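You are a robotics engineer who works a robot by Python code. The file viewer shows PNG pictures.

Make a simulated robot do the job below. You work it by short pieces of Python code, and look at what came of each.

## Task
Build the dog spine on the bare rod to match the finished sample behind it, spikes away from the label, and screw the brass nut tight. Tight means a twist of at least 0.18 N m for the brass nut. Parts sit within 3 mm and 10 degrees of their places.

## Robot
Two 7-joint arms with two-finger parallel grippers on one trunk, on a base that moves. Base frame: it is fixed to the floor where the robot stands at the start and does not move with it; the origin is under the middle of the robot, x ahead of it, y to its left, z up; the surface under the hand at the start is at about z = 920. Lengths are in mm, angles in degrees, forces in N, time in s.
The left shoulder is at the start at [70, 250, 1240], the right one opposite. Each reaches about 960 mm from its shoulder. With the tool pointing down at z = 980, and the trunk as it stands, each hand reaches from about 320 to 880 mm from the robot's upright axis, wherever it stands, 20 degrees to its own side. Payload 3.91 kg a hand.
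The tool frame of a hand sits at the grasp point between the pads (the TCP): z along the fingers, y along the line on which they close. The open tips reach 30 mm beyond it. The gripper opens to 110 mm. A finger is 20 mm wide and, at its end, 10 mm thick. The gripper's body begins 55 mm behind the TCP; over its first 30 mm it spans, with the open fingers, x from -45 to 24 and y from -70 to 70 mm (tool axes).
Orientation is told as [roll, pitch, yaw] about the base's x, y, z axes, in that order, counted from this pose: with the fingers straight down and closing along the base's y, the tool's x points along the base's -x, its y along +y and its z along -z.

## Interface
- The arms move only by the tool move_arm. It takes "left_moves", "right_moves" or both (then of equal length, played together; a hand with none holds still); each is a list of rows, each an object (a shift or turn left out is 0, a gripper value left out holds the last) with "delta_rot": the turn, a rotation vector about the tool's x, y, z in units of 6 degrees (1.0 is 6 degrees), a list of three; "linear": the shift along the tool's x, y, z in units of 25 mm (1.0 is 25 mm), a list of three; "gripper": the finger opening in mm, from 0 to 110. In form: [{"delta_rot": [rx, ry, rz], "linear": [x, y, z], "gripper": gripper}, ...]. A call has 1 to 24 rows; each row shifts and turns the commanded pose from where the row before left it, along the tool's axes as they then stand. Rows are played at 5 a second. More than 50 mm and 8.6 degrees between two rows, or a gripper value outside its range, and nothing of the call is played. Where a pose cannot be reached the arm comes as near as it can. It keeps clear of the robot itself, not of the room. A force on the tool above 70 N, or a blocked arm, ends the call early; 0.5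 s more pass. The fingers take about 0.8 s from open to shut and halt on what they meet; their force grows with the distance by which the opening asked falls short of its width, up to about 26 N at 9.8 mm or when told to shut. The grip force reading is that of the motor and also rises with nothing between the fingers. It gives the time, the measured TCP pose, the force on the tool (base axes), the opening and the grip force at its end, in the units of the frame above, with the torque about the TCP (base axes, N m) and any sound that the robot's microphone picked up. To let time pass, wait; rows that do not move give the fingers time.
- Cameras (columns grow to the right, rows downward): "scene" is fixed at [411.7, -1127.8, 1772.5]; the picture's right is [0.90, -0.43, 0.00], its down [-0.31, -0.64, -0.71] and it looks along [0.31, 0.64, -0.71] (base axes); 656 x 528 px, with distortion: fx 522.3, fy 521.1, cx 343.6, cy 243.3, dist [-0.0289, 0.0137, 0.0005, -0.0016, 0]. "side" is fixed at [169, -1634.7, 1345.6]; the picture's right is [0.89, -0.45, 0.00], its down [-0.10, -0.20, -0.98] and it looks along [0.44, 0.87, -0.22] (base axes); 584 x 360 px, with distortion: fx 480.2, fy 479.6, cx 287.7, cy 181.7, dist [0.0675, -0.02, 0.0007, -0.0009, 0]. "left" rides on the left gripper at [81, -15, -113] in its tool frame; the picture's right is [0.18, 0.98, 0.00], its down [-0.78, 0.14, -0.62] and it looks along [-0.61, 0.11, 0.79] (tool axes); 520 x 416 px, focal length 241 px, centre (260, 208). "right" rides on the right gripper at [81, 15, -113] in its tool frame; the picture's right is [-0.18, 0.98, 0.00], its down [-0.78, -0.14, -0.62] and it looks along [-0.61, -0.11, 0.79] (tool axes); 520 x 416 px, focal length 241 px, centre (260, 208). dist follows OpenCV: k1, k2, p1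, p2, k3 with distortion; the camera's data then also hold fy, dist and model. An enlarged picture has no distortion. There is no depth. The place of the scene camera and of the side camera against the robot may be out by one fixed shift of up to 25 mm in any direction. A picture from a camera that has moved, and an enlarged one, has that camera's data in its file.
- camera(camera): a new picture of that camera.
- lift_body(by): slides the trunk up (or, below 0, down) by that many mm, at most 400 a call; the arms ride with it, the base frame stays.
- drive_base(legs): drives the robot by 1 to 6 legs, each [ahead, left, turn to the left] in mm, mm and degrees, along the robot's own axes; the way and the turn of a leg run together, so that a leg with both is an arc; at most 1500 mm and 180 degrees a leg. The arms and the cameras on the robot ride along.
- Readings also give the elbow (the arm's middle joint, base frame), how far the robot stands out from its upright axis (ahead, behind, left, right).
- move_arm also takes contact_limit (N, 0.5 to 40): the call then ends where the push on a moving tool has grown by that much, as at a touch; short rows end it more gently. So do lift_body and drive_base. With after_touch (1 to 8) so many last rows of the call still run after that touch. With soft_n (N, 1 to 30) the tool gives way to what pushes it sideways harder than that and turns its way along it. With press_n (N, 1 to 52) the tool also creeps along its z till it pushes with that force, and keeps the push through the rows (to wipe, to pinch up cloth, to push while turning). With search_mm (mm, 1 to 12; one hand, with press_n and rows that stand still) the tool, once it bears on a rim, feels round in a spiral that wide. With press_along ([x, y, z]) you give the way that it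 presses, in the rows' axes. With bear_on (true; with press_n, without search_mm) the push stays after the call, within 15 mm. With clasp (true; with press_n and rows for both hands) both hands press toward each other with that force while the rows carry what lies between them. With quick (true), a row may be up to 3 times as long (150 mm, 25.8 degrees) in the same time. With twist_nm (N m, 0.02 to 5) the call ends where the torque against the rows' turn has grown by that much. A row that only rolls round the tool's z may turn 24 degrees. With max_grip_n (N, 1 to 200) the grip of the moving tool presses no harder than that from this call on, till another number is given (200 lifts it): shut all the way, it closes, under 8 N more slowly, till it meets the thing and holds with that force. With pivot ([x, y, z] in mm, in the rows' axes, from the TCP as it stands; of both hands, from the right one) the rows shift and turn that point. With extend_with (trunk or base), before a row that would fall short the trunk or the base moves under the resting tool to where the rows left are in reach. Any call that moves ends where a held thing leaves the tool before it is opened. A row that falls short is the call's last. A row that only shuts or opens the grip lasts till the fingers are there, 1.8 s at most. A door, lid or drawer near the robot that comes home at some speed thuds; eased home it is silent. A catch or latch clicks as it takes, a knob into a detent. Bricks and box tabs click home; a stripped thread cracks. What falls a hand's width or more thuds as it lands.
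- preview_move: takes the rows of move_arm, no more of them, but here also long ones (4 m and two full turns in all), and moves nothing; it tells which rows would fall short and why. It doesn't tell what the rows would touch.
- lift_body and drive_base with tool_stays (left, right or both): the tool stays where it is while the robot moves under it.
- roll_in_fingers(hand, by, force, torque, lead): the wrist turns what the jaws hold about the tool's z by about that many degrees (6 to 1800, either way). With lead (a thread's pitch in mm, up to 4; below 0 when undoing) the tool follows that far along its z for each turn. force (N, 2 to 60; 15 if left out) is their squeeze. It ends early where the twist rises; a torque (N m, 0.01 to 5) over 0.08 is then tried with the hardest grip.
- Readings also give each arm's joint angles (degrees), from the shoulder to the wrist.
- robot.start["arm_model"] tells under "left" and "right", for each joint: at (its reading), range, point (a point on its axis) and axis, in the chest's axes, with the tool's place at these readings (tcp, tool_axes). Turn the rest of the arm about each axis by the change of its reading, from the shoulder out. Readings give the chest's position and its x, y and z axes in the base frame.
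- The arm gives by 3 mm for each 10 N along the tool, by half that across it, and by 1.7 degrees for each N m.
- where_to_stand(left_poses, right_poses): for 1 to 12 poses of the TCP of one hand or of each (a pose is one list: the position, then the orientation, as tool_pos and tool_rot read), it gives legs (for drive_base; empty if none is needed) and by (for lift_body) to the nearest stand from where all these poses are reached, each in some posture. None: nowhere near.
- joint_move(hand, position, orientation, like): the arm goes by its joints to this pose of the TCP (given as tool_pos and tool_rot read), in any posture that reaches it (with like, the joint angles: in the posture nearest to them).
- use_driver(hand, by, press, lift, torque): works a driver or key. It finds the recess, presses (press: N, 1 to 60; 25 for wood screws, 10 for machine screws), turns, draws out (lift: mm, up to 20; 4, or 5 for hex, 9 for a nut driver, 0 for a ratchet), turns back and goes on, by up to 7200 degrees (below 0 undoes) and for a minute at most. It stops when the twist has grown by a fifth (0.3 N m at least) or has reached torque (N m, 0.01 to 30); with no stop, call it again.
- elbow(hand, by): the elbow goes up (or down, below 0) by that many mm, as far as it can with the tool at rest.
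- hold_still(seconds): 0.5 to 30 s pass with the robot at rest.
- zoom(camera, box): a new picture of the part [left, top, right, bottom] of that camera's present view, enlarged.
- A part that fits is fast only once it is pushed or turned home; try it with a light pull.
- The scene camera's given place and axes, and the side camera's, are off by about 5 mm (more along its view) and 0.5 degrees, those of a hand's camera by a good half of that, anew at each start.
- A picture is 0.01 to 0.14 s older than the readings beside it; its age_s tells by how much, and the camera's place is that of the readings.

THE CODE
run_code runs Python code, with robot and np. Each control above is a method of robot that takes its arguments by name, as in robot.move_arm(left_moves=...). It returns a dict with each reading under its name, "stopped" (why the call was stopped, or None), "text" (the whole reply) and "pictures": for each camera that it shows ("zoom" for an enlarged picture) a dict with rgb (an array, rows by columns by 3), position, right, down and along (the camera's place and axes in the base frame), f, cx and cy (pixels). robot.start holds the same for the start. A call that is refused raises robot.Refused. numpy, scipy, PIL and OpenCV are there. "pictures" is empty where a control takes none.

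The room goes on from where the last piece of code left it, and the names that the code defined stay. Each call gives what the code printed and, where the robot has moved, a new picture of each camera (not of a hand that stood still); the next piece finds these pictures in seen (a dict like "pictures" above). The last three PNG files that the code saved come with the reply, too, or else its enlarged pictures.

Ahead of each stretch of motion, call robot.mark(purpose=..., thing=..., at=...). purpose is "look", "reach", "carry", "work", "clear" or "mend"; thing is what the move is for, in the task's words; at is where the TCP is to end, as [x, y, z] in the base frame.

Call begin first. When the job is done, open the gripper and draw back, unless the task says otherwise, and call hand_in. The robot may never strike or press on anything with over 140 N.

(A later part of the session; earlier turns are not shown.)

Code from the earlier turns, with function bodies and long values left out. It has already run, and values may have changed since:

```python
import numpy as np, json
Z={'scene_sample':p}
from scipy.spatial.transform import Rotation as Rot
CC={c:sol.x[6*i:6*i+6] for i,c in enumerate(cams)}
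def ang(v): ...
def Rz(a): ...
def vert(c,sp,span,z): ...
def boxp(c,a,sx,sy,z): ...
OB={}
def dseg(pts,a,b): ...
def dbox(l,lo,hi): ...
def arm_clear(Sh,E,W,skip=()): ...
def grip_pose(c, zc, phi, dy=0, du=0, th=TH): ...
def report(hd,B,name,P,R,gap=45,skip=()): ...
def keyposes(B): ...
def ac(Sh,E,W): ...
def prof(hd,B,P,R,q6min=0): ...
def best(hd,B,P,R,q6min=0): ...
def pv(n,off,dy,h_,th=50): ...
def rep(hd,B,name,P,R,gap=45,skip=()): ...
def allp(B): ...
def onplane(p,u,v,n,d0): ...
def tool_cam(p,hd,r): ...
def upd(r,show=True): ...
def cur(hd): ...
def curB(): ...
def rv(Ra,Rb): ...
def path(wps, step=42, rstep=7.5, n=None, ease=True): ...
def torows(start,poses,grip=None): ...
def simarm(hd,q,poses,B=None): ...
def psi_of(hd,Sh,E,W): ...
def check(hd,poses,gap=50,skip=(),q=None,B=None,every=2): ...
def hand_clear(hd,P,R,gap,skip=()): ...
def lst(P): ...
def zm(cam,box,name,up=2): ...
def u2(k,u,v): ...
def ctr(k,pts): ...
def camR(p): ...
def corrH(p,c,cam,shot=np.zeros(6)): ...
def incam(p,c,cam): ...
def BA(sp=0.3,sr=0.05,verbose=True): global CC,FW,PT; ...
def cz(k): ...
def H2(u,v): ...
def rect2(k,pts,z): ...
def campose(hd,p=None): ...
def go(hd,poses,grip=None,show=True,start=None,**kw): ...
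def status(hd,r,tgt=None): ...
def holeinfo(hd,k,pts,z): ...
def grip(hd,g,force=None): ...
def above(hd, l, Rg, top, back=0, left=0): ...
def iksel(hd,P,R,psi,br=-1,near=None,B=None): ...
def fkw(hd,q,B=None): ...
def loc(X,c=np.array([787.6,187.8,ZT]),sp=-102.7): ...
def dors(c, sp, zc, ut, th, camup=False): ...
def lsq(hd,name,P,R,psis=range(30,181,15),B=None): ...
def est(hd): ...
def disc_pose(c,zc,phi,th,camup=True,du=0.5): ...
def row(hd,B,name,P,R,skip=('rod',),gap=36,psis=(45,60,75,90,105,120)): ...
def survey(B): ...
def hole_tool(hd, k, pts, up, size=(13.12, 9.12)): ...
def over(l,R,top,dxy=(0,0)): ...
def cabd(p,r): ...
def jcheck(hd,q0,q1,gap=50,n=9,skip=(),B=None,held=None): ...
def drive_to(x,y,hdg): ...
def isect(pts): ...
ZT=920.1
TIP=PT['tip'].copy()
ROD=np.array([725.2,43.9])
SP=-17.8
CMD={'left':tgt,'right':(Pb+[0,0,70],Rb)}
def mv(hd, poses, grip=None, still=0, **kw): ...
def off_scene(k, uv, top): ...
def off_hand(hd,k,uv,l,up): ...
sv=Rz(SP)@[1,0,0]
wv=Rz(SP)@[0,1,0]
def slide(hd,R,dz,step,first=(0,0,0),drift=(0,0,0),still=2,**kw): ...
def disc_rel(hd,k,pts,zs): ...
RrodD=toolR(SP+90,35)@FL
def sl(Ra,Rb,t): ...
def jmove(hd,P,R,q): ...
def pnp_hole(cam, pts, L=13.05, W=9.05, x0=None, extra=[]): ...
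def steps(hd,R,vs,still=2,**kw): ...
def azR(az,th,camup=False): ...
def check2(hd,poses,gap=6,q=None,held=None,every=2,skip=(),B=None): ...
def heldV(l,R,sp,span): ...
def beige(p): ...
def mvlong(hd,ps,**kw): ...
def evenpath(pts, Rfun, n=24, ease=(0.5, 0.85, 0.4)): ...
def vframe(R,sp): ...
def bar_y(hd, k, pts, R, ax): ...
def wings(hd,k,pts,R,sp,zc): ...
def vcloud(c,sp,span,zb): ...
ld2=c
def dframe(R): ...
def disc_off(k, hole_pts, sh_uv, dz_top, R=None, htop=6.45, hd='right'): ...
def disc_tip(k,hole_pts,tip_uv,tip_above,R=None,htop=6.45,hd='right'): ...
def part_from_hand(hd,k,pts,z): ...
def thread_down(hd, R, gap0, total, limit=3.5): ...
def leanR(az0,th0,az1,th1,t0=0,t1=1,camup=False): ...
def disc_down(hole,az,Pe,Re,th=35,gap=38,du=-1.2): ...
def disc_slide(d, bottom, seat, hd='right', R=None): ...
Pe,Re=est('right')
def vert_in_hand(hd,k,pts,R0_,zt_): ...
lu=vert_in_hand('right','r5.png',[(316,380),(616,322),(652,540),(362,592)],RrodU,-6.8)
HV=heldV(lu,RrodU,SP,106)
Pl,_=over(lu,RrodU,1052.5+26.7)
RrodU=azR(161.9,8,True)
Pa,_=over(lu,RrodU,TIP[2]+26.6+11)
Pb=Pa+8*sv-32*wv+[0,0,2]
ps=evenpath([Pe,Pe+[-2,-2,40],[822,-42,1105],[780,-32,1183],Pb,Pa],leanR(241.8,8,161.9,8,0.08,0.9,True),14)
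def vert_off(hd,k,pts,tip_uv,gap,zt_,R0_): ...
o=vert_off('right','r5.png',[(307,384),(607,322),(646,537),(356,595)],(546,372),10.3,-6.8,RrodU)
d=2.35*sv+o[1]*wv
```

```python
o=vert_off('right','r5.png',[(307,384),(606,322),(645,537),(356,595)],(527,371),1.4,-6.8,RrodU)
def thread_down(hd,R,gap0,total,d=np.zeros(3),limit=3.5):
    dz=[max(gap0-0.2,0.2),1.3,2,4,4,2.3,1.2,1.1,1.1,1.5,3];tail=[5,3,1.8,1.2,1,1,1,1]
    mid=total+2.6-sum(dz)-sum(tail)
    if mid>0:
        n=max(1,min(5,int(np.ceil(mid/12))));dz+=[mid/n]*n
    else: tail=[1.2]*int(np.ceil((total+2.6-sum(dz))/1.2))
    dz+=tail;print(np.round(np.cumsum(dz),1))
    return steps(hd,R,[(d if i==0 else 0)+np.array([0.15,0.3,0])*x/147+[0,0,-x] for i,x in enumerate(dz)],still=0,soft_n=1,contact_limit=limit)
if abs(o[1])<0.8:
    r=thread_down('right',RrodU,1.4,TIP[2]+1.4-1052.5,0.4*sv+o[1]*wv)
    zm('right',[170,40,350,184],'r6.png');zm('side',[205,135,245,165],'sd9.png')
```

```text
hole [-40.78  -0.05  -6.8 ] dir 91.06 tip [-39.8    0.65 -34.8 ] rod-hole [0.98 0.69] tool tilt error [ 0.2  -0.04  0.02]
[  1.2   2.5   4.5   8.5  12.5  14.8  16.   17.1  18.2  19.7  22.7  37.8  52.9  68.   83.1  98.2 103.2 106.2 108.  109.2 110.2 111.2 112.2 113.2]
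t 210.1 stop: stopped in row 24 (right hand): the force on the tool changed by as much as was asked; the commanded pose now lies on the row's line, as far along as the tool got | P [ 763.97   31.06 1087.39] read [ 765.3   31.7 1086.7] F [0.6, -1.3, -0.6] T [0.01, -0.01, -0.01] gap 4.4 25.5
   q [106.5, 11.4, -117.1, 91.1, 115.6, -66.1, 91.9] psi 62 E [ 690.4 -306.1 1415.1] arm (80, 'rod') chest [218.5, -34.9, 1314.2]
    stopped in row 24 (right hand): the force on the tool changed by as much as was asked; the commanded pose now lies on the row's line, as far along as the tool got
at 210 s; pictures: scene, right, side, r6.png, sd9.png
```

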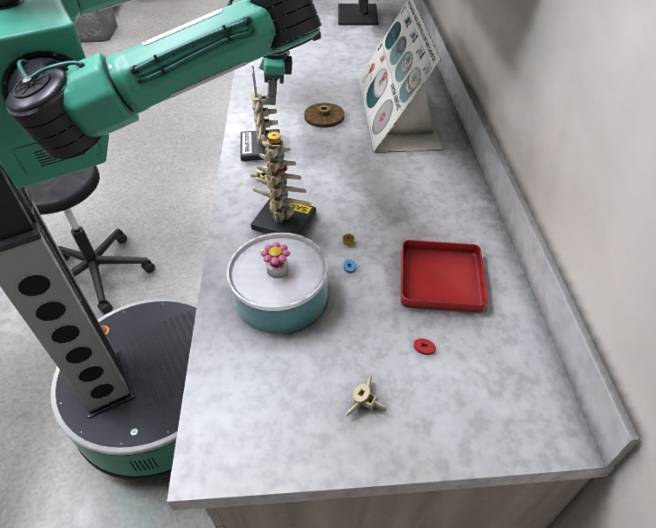

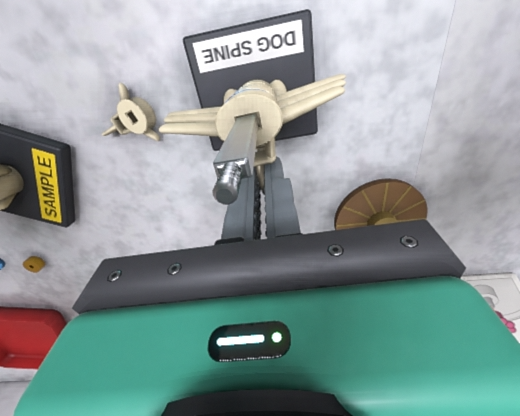

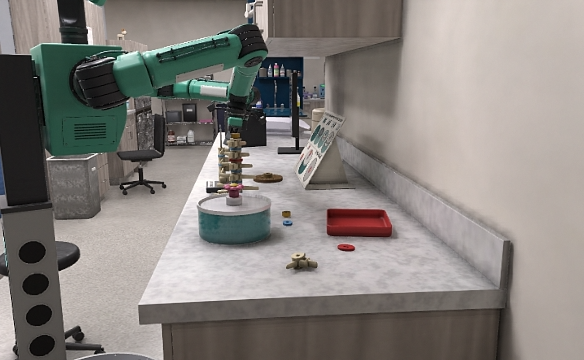

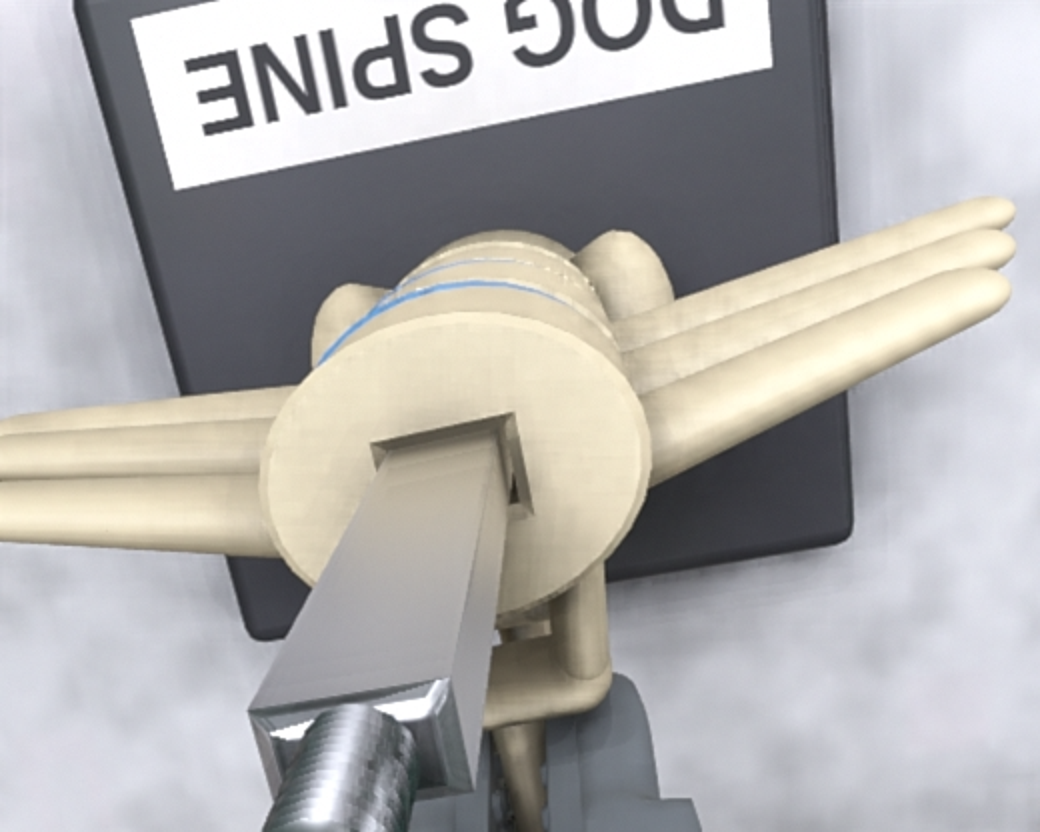

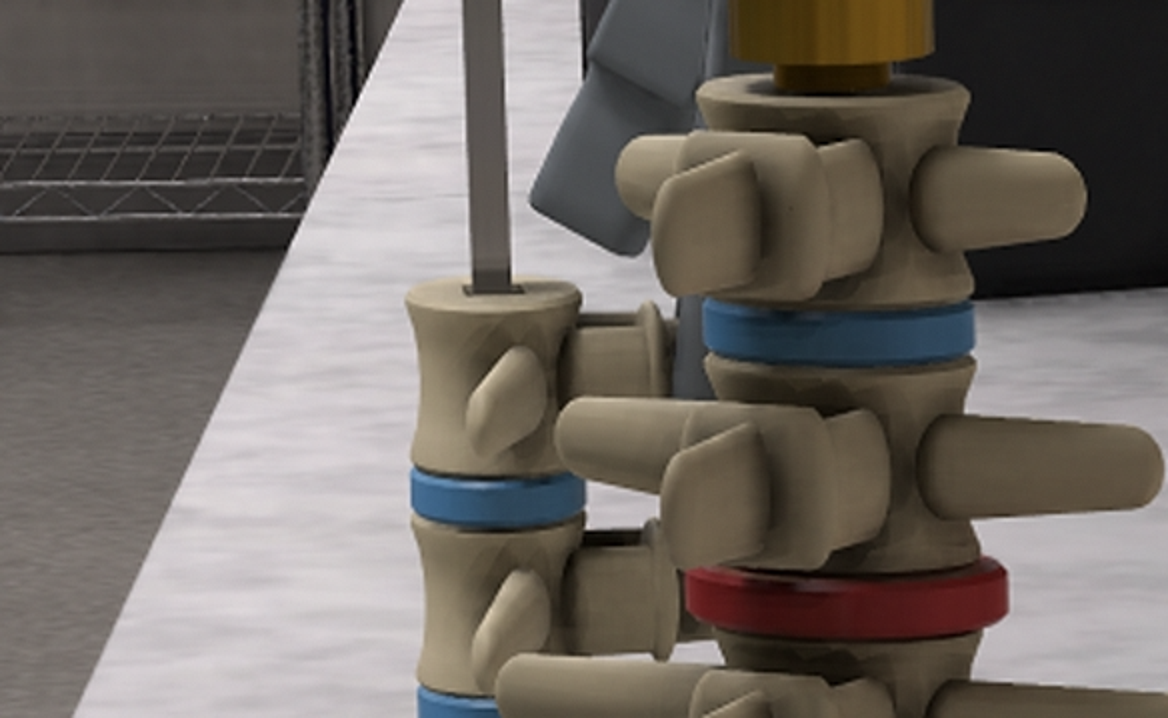

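```python
zm('scene',[405,330,445,362],'s4.png');zm('scene',[262,155,302,187],'s5.png');zm('side',[326,235,366,259],'sd4.png')
```

```text
at 210 s; pictures: s4.png, s5.png, sd4.png
```

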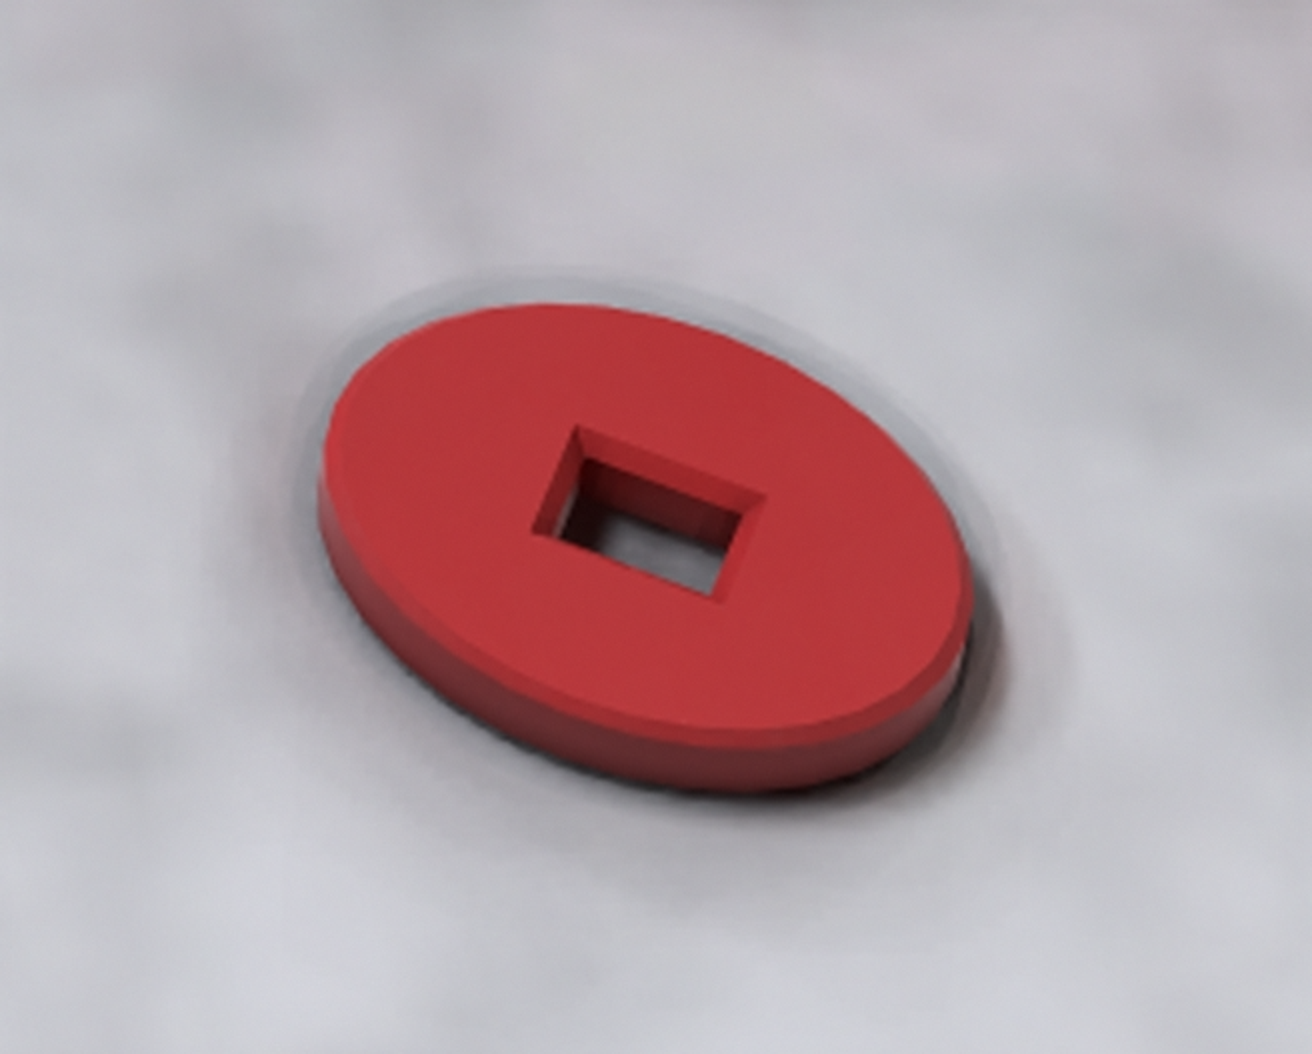

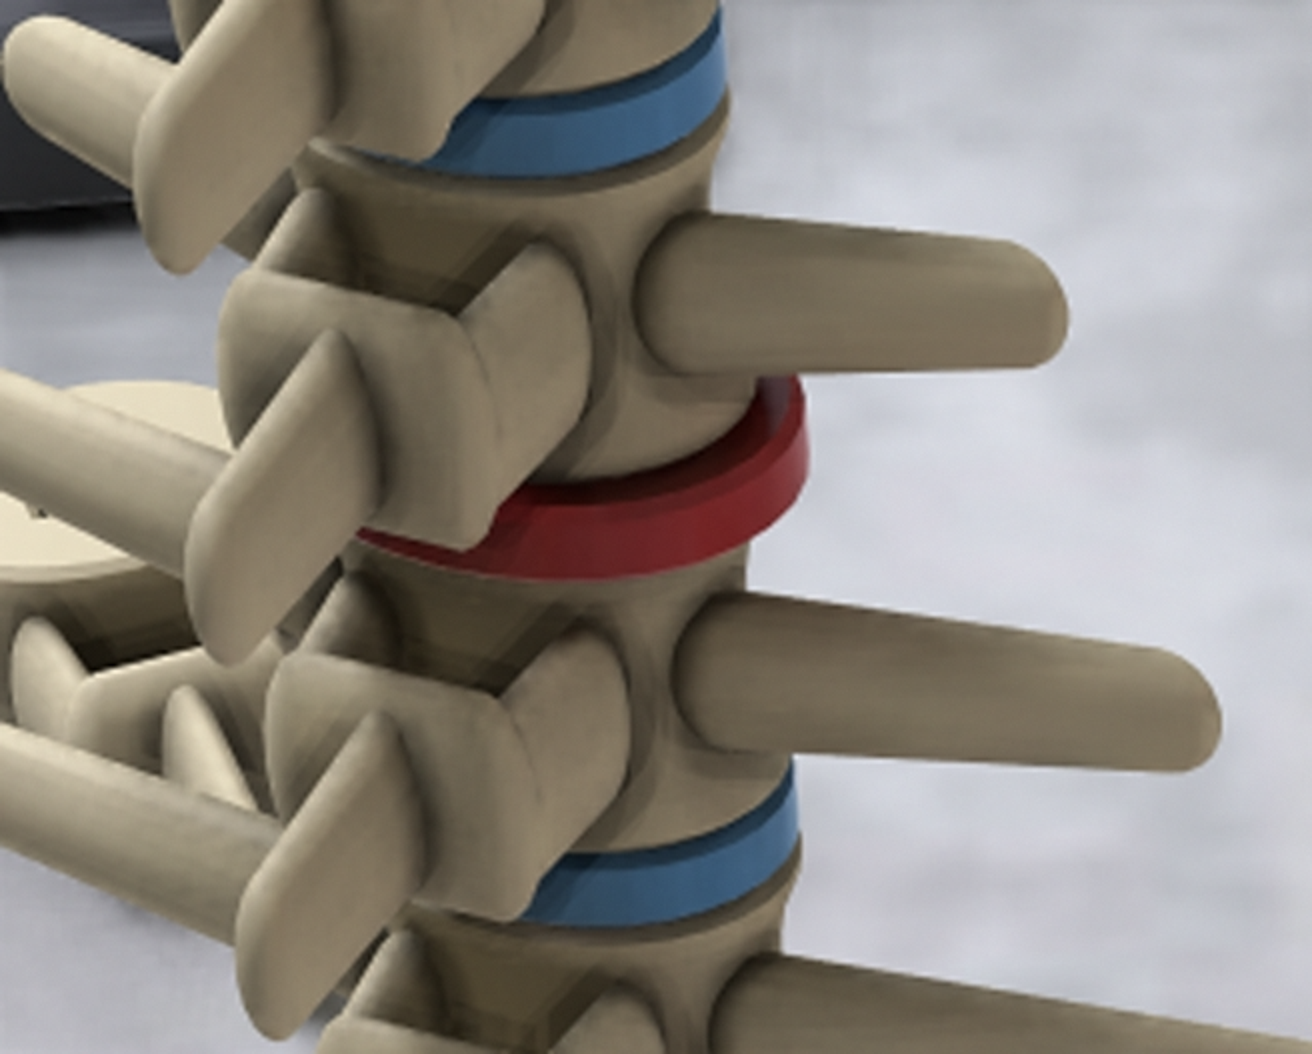

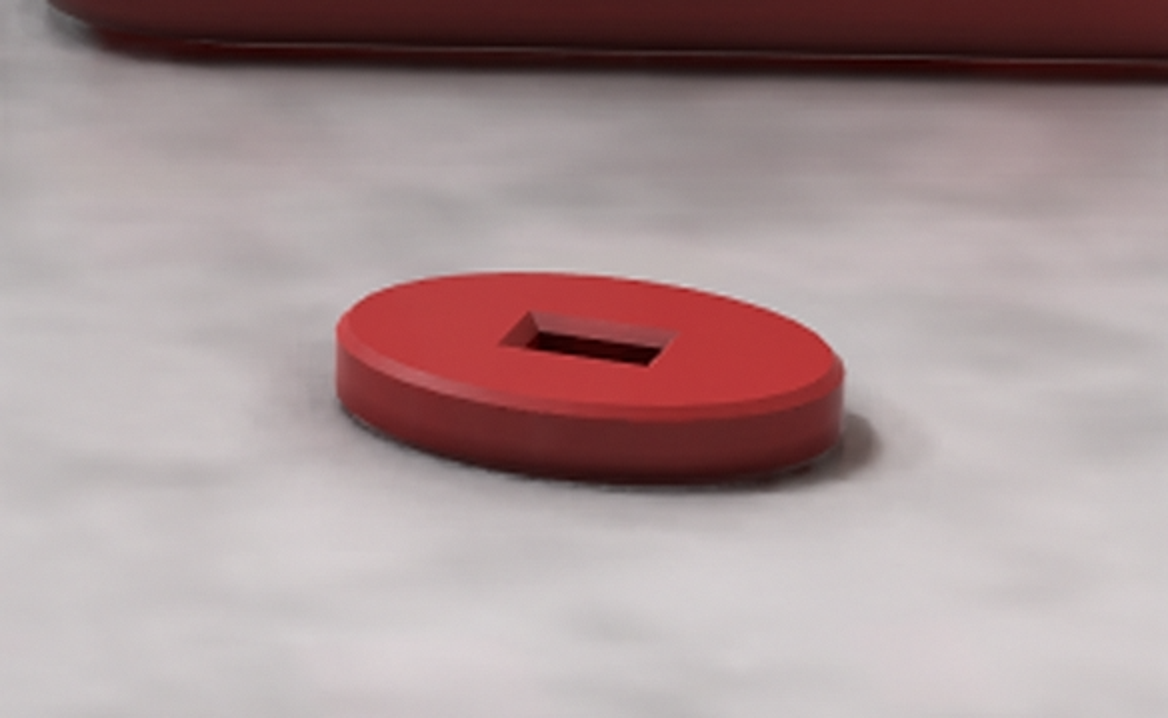

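```python
cr=rect2('s4.png',[(577,423),(766,494),(721,603),(531,532)],926.7)
OB['stack']=np.r_[OB['stack'],vcloud(ROD,SP,106,1053)]
for az in (-50.5,129.5):
    for th in (35,25):
        Pd,Rd=disc_pose(cr,ZT+0.6,az,th,False,du=-1.2);row('right',curB(),f'red az{az} th{th}',Pd,Rd,gap=44)
Pe,Re=est('right');CMD['right']=(Pe,Re)
Pd,Rd=disc_pose(cr,ZT+0.6,-50.5,35,False,du=-1.2);Pp=Pd+[0,0,36]+Rz(-50.5)@[-4,0,0]
ps=evenpath([Pe,Pe+36*sv+[0,0,10],[835,-110,1110],[835,-330,1110],[800,-600,1055],Pp],lambda t:sl(Re,Rd,np.clip((t-0.08)/0.92,0,1)),20)
q=check2('right',ps+[(Pd,Rd)],44,every=2)
```

```text
s4.png c [ 783.37 -702.94  926.7 ] a 12.91 -50.5 b 9.21 -140.5
   red az-50.5 th35 (36, 'flower')      81f    -  81f  78f  67f  45f [ 27  84 -53  93  43 -55  84]
   red az-50.5 th25 (49, 'tray')       117f    - 116f 108f  92f  65f [ 46  83 -70  87  60 -56  72]
   red az129.5 th35 (55, 'tray')          -    -    -    -    -    - None
   red az129.5 th25 (54, 'tray')       160t 160t 148f 131f 110f  86f [  68   62  -89   34  110  -94 -155]
rows 20 largest step [42.33  3.1 ]
0 [ 785.   27. 1093.] hand (20, 'stack') arm (96, 'rod') cab 54 E psi 62 [ 106   12 -117   87  117  -68   88] err 0.0 
2 [ 826.  -40. 1107.] hand (62, 'stack') arm (148, 'rod') cab 47 F psi 62 [ 107   19 -119   87  115  -70   83] err 0.0 
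4 [ 835. -124. 1110.] hand (122, 'rod') arm (159, 'sample') cab 38 F psi 60 [ 111   27 -123   94  110  -69   85] err 0.0 
6 [ 835. -209. 1110.] hand (104, 'sample') arm (144, 'sample') cab 77 F psi 60 [ 115   36 -128  100  103  -67   87] err 0.0 
8 [ 835. -294. 1110.] hand (78, 'sample') arm (135, 'sample') cab 95 W psi 61 [ 119   45 -134  104   96  -67   87] err 0.0 
10 [ 833. -378. 1108.] hand (64, 'sample') arm (138, 'sample') cab 121 W psi 62 [ 123   54 -139  105   88  -67   86] err 0.0 
12 [ 824. -461. 1095.] hand (85, 'sample') arm (155, 'sample') cab 179 W psi 65 [ 126   63 -144  106   79  -66   85] err 0.0 
14 [ 811. -542. 1074.] hand (91, 'tray') arm (181, 'flower') cab 250 W psi 69 [ 127   73 -146  105   69  -66   83] err 0.0 
16 [ 796. -620. 1045.] hand (63, 'tray') arm (151, 'flower') cab 327 W psi 72 [ 125   81 -146  101   59  -62   82] err 0.0 
18 [ 778. -680.  998.] hand (45, 'flower') arm (118, 'flower') cab 404 W psi 69 [ 119   85 -146   97   50  -55   86] err 0.0 
20 [ 777. -695.  951.] hand (36, 'flower') arm (81, 'flower') cab 445 W psi 60 [ 110   81 -146   92   47  -47   94] err 0.0
at 210 s; pictures: none, as the robot has not moved
```

```python
robot.mark(purpose='clear',thing='middle vertebra',at=lst(ps[0][0]))
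r=grip('right',22)
robot.mark(purpose='reach',thing='red disc',at=lst(Pd))
r=mv('right',ps,grip=[22,24,30,38]+[44]*(len(ps)-4))
zm('right',[195,70,335,182],'r1.png')
zm('side',[205,135,245,165],'sd9.png')
```

```text
t 210.6 stop: None | P [ 763.87   31.5  1087.56] read [ 765.1   32.1 1086.9] F [0.4, -0.2, 0.3] T [-0.01, 0.02, 0.0] gap 22.1 0.1
   q [106.5, 11.3, -117.1, 91.1, 115.7, -66.1, 91.9] psi 62 E [ 690.4 -306.1 1415.1] arm (80, 'rod') chest [218.4, -34.7, 1314.2]
t 215.6 stop: None | P [ 776.43 -690.82  985.64] read [ 776.7 -689.8  986.1] F [-0.3, -0.7, 0.4] T [-0.04, 0.0, -0.02] gap 44.3 0.1
   err cam [ 2.1   1.16 -1.37] [0.2  0.06 0.22] err read [ 2.37  2.17 -0.91] [ 0.05 -0.06  0.26]
   q [99.0, 87.0, -124.8, 96.6, 47.8, -54.9, 86.0] psi 71 E [ 374.5 -669.3 1305.6] arm (107, 'flower') chest [216.3, -37.7, 1312.0]
at 216 s; pictures: scene, right, side, r1.png, sd9.png
```

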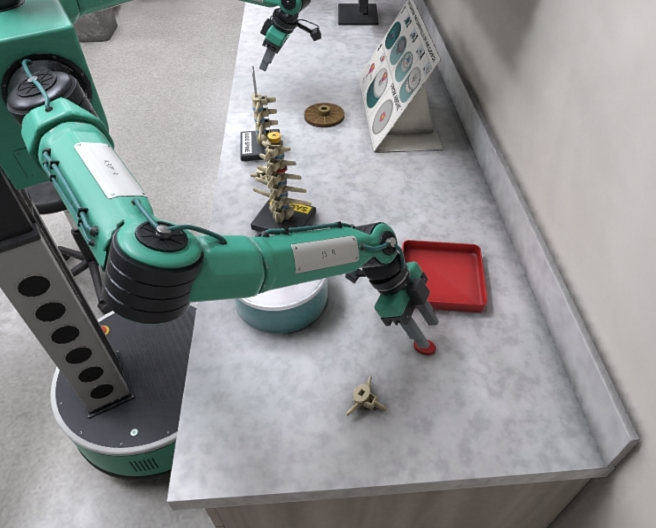

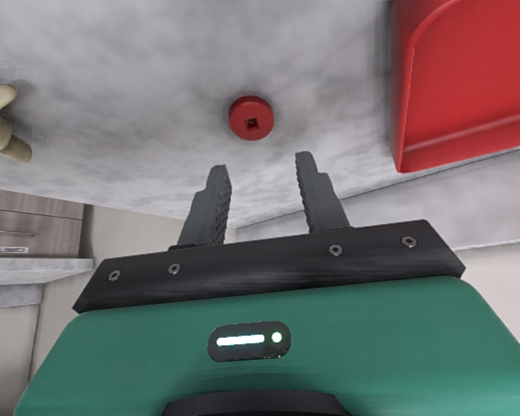

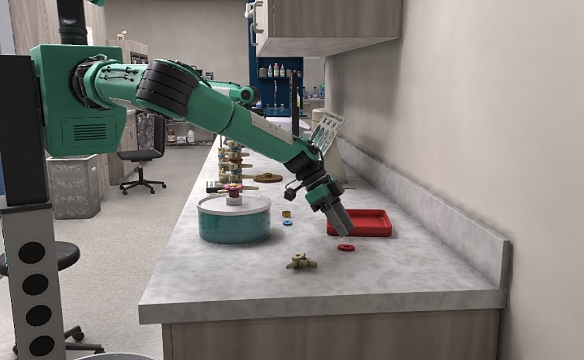

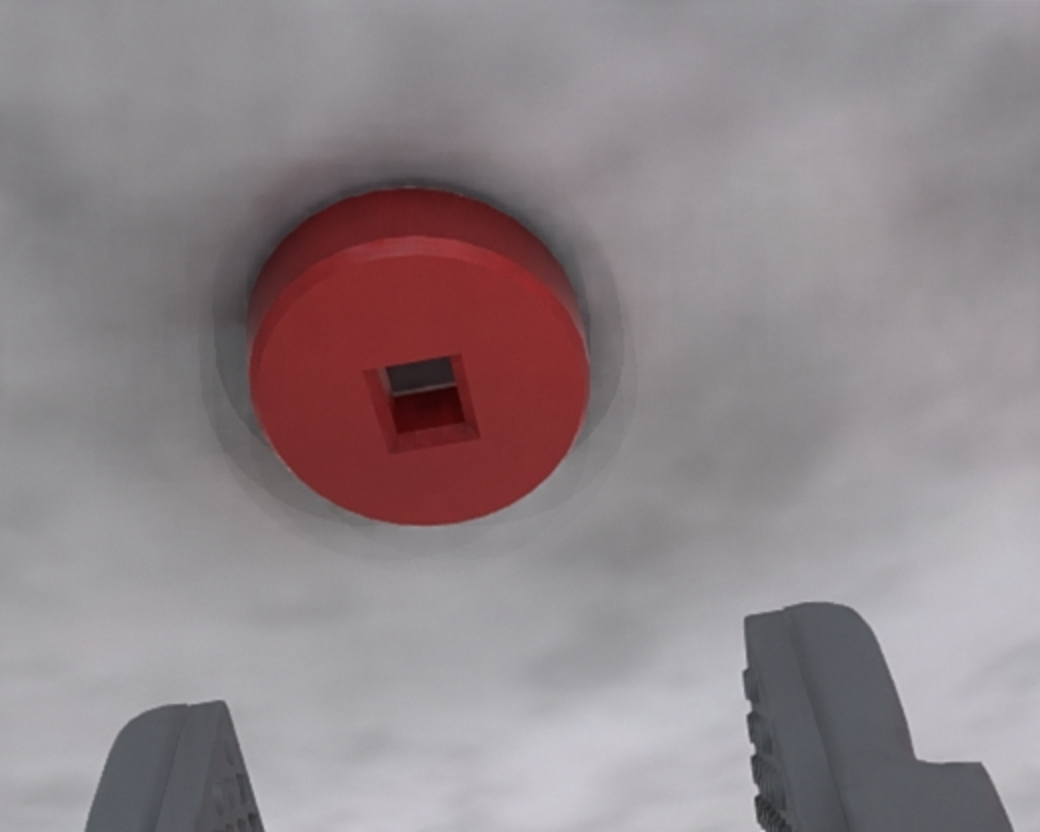

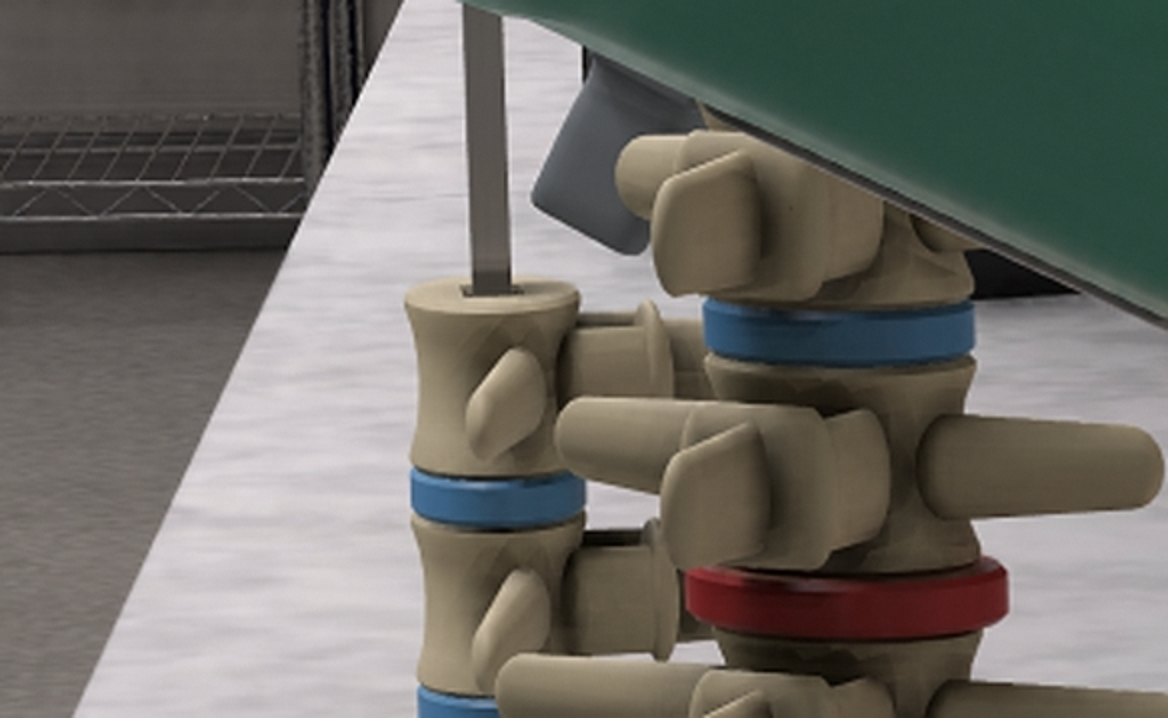

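```python
pts=[(361,371),(462,353),(481,437),(389,455)]
hole,Pe,Re=part_from_hand('right','r1.png',pts,926.7)
if np.linalg.norm(hole[:2]-cr[:2])<2.5:
    Pd,Rd=disc_down(0.6*hole+0.4*cr,-50.4,Pe,Re,gap=44)
    zm('right',[200,110,330,214],'r2.png')
```

```text
hole [ 782.34 -701.53  926.7 ] size 9.25 12.95 dirs 40.5 -50.5
t 218.9 stop: stopped in row 10 (right hand): the force on the tool changed by as much as was asked; the commanded pose now lies on the row's line, as far along as the tool got | P [ 775.46 -696.75  951.62] read [ 775.9 -694.7  949.8] F [0.2, 0.8, 0.2] T [0.03, 0.0, 0.01] gap 44.3 0.0
   err cam [-0.79 -2.53  3.81] [ 0.14 -0.08  0.13] err read [-0.34 -0.47  1.99] [0.21 0.06 0.16]
   q [94.3, 84.3, -126.1, 93.5, 45.9, -50.0, 90.4] psi 65 E [ 394.9 -668.8 1305.6] arm (82, 'flower') chest [216.3, -37.7, 1312.0]
    stopped in row 10 (right hand): the force on the tool changed by as much as was asked; the commanded pose now lies on the row's line, as far along as the tool got
!!! commanded pose is no longer known
at 219 s; pictures: scene, right, side, r2.png
```

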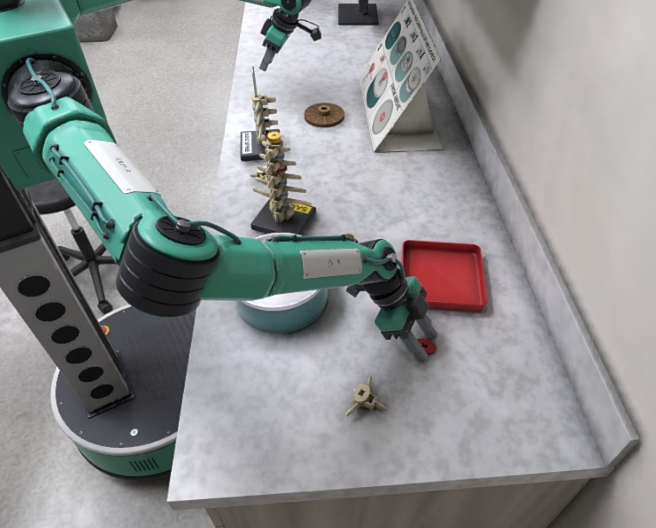

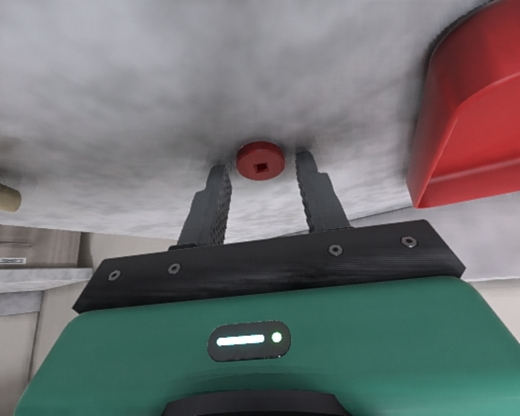

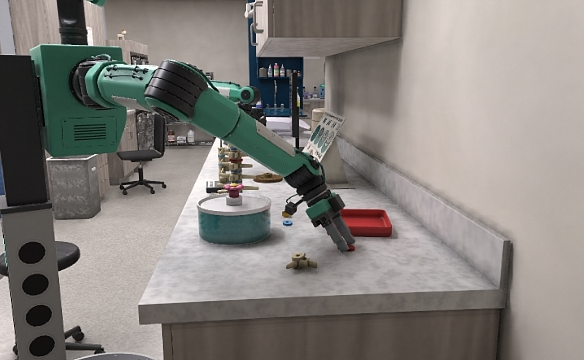

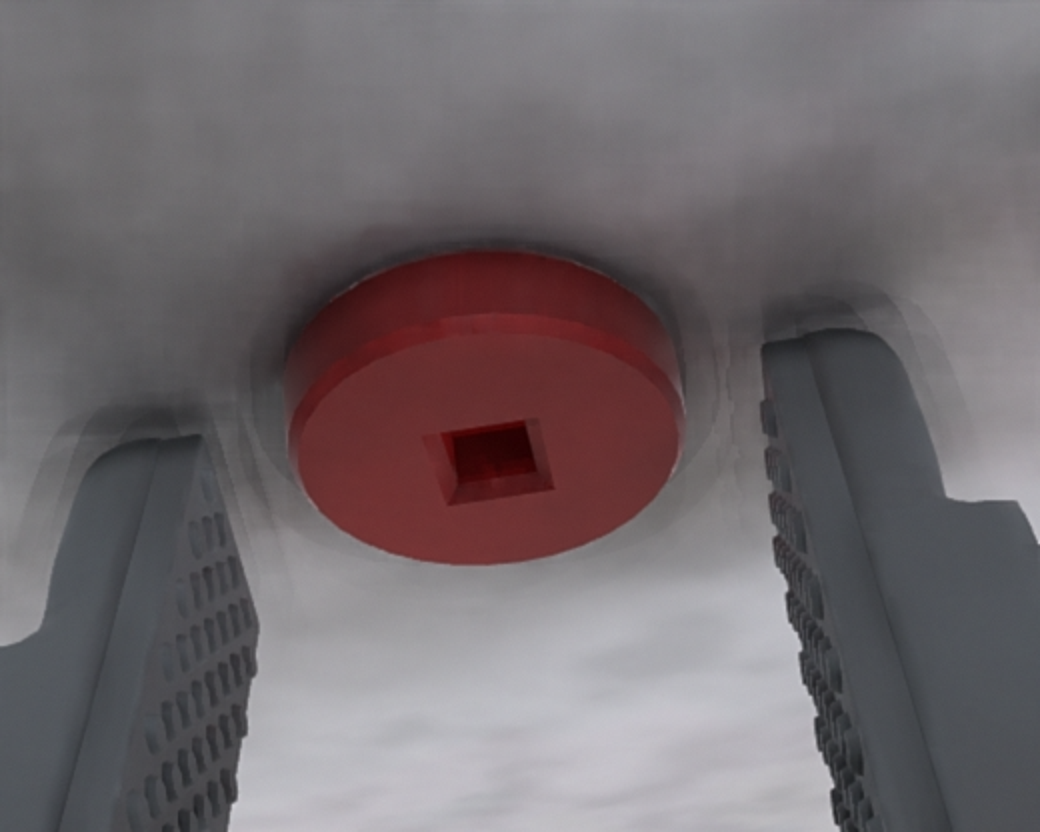

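```python
r=grip('right',0,20)
zm('right',[200,110,330,214],'r3.png')
Pe,Re=est('right');CMD['right']=(Pe,Re)
ld3=ld2+RrodD.T@(-0.8*wv)
Pa,_=over(ld3,RrodD,TIP[2]+6.6+11,0.5*sv[:2]+0.3*wv[:2]);Pb,_=over(ld3,RrodD,TIP[2]+6.6+18,-40*wv[:2]+6*sv[:2])
ps=evenpath([Pe,Pe+[3,2,40],[800,-600,1090],[805,-380,1190],[765,-150,1212],Pb,Pa],leanR(-50.4,35,72.2,35,0.04,0.93),22)
q=check2('right',ps,31,every=2,held=([ld3],[21]))
Pl,_=over(ld3,RrodD,1080+6.6)
q=check2('right',path([(Pa,RrodD),(Pl,RrodD)],step=20),31,q=q,every=3,skip=('rod',))
```

```text
t 219.8 stop: None | P [ 774.65 -695.43  949.81] read [ 775.4 -694.5  949.4] F [0.7, 0.2, 0.3] T [0.0, -0.04, -0.01] gap 30.7 17.7
   q [94.1, 84.4, -126.0, 93.6, 45.6, -50.0, 90.7] psi 65 E [ 394.9 -668.8 1305.6] arm (79, 'flower') chest [216.3, -37.6, 1312.0]
rows 22 largest step [41.27  6.64]
0 [ 776. -694.  970.] hand (36, 'flower') arm (95, 'flower') cab 432 W psi 68 [  96   85 -125   94   47  -52   88] err 0.0 part 71 tray
2 [ 789. -662. 1042.] hand (66, 'tray') arm (143, 'flower') cab 376 W psi 78 [ 102   90 -120  101   52  -57   71] err 0.0 part 66 tray
4 [ 800. -597. 1092.] hand (93, 'flower') arm (164, 'flower') cab 315 W psi 83 [ 106   90 -116  108   57  -60   60] err 0.0 part 97 tray
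6 [ 803. -527. 1135.] hand (118, 'flower') arm (190, 'flower') cab 258 W psi 87 [ 109   88 -113  114   62  -62   51] err 0.0 part 141 tray
8 [ 804. -453. 1170.] hand (143, 'sample') arm (188, 'sample') cab 201 W psi 89 [ 111   84 -111  118   69  -63   44] err 0.0 part 174 flower
10 [ 805. -373. 1191.] hand (107, 'sample') arm (169, 'sample') cab 147 W psi 88 [ 112   78 -110  121   74  -61   39] err 0.0 part 130 sample
12 [ 797. -292. 1203.] hand (84, 'sample') arm (154, 'sample') cab 102 W psi 85 [ 112   71 -108  123   79  -58   34] err 0.0 part 96 sample
14 [ 780. -211. 1210.] hand (77, 'sample') arm (151, 'sample') cab 73 W psi 83 [ 112   63 -107  124   83  -55   30] err 0.0 part 101 sample
16 [ 759. -131. 1212.] hand (78, 'sample') arm (154, 'sample') cab 73 W psi 81 [ 110   54 -105  124   87  -52   25] err 0.0 part 139 sample
18 [ 726.  -56. 1211.] hand (73, 'rod') arm (160, 'sample') cab 102 W psi 79 [ 109   44 -103  123   91  -50   19] err 0.0 part 73 rod
20 [ 719.   19. 1207.] hand (26, 'rod') arm (167, 'sample') cab 87 F psi 77 [ 107   33 -102  118   90  -48   21] err 0.0 part 5 rod
21 [ 723.   34. 1203.] hand (19, 'rod') arm (167, 'sample') cab 81 F psi 76 [ 107   31 -102  116   89  -48   22] err 0.0 part -4 rod
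0 [ 723.   34. 1192.] hand (84, 'stack') arm (159, 'sample') cab 84 F psi 76 [ 106   31 -102  116   88  -47   22] err 0.0 
3 [ 722.   34. 1134.] hand (26, 'stack') arm (113, 'sample') cab 108 F psi 76 [ 101   30 -106  117   79  -43   26] err 0.0 
5 [ 722.   34. 1110.] hand (3, 'stack') arm (95, 'sample') cab 121 F psi 76 [  99   29 -108  116   76  -42   27] err 0.0
at 220 s; pictures: scene, right, side, r3.png
```

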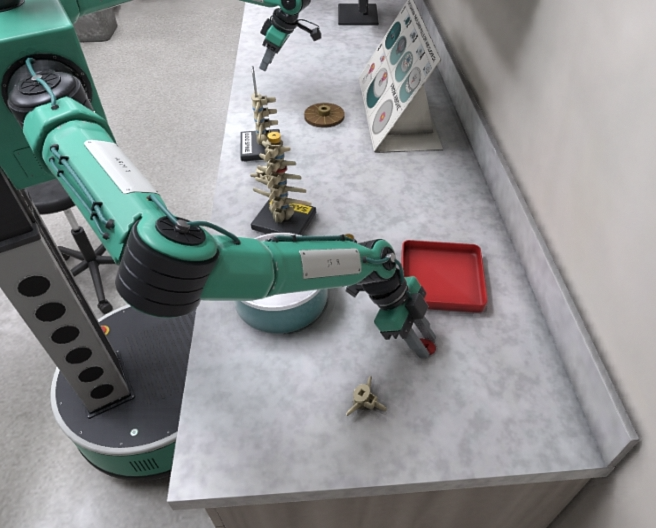

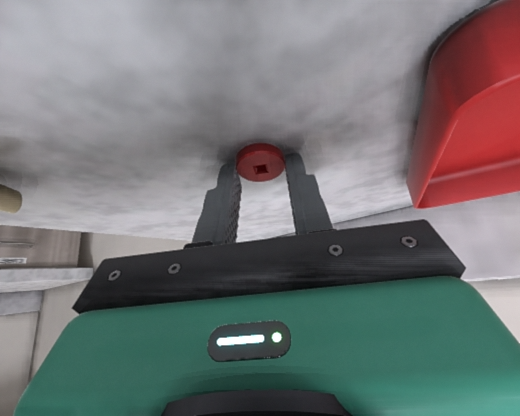

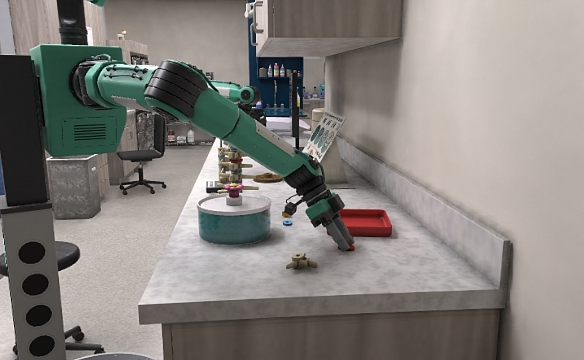

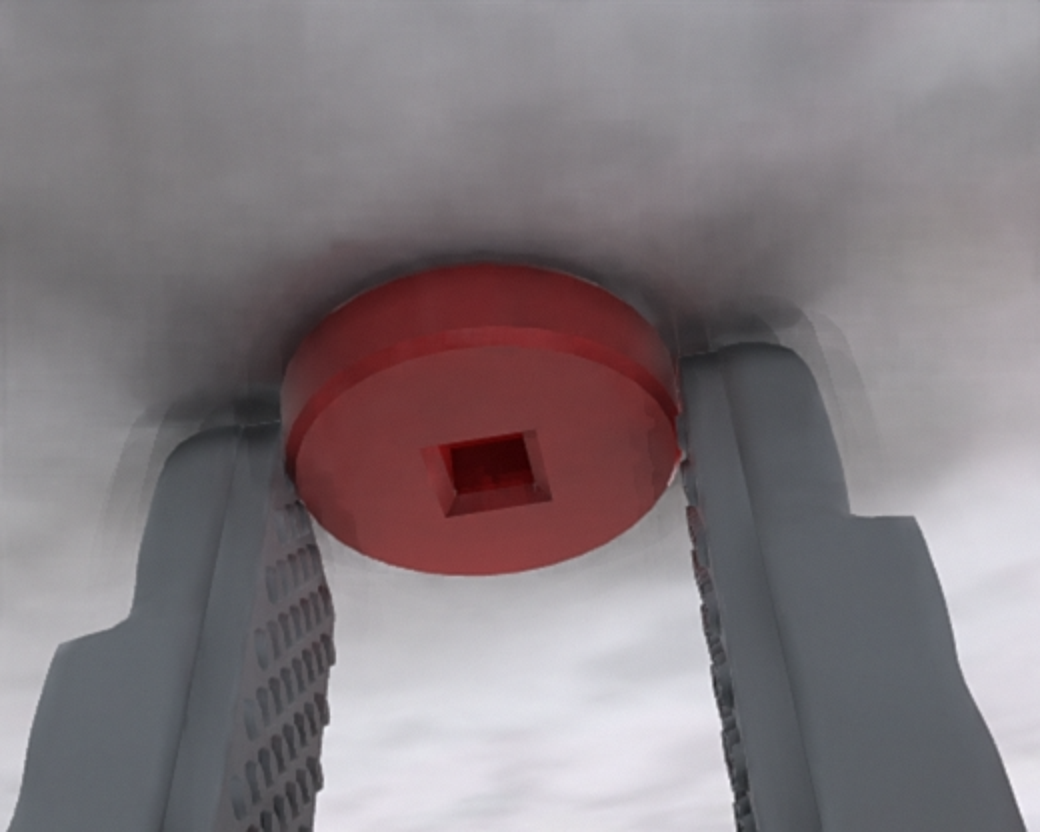

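```python
ld3=ld2+RrodD.T@(0.7*wv)
Pa,_=over(ld3,RrodD,TIP[2]+6.6+10,0.5*sv[:2]+0.3*wv[:2]);Pb,_=over(ld3,RrodD,TIP[2]+6.6+18,-40*wv[:2]+6*sv[:2])
az0=-50.4
ps=evenpath([Pe,Pe+[3,2,40],[800,-600,1090],[800,-380,1185],[762,-150,1210],Pb,Pa],leanR(az0,35,72.2,35,0.04,0.93),21)
robot.mark(purpose='carry',thing='red disc',at=lst(Pl))
r=mv('right',ps)
zm('side',[205,105,245,135],'sd9.png');zm('right',[200,90,330,194],'r4.png')
```

```text
rows 21 largest step [43.14  6.97]
t 225.1 stop: None | P [ 725.04   33.16 1198.54] read [ 725.4   33.1 1199.4] F [0.0, 0.0, -0.4] T [-0.01, 0.02, 0.02] gap 30.7 18.2
   err cam [ 2.84  0.32 -3.67] [ 0.04  0.03 -0.18] err read [ 3.21  0.26 -2.81] [ 0.03  0.08 -0.14]
   q [103.6, 31.0, -99.3, 117.1, 86.1, -49.8, 22.9] psi 78 E [ 661.5 -439.7 1402.9] arm (160, 'sample') chest [217.9, -35.4, 1320.2]
at 225 s; pictures: scene, right, side, sd9.png, r4.png
```

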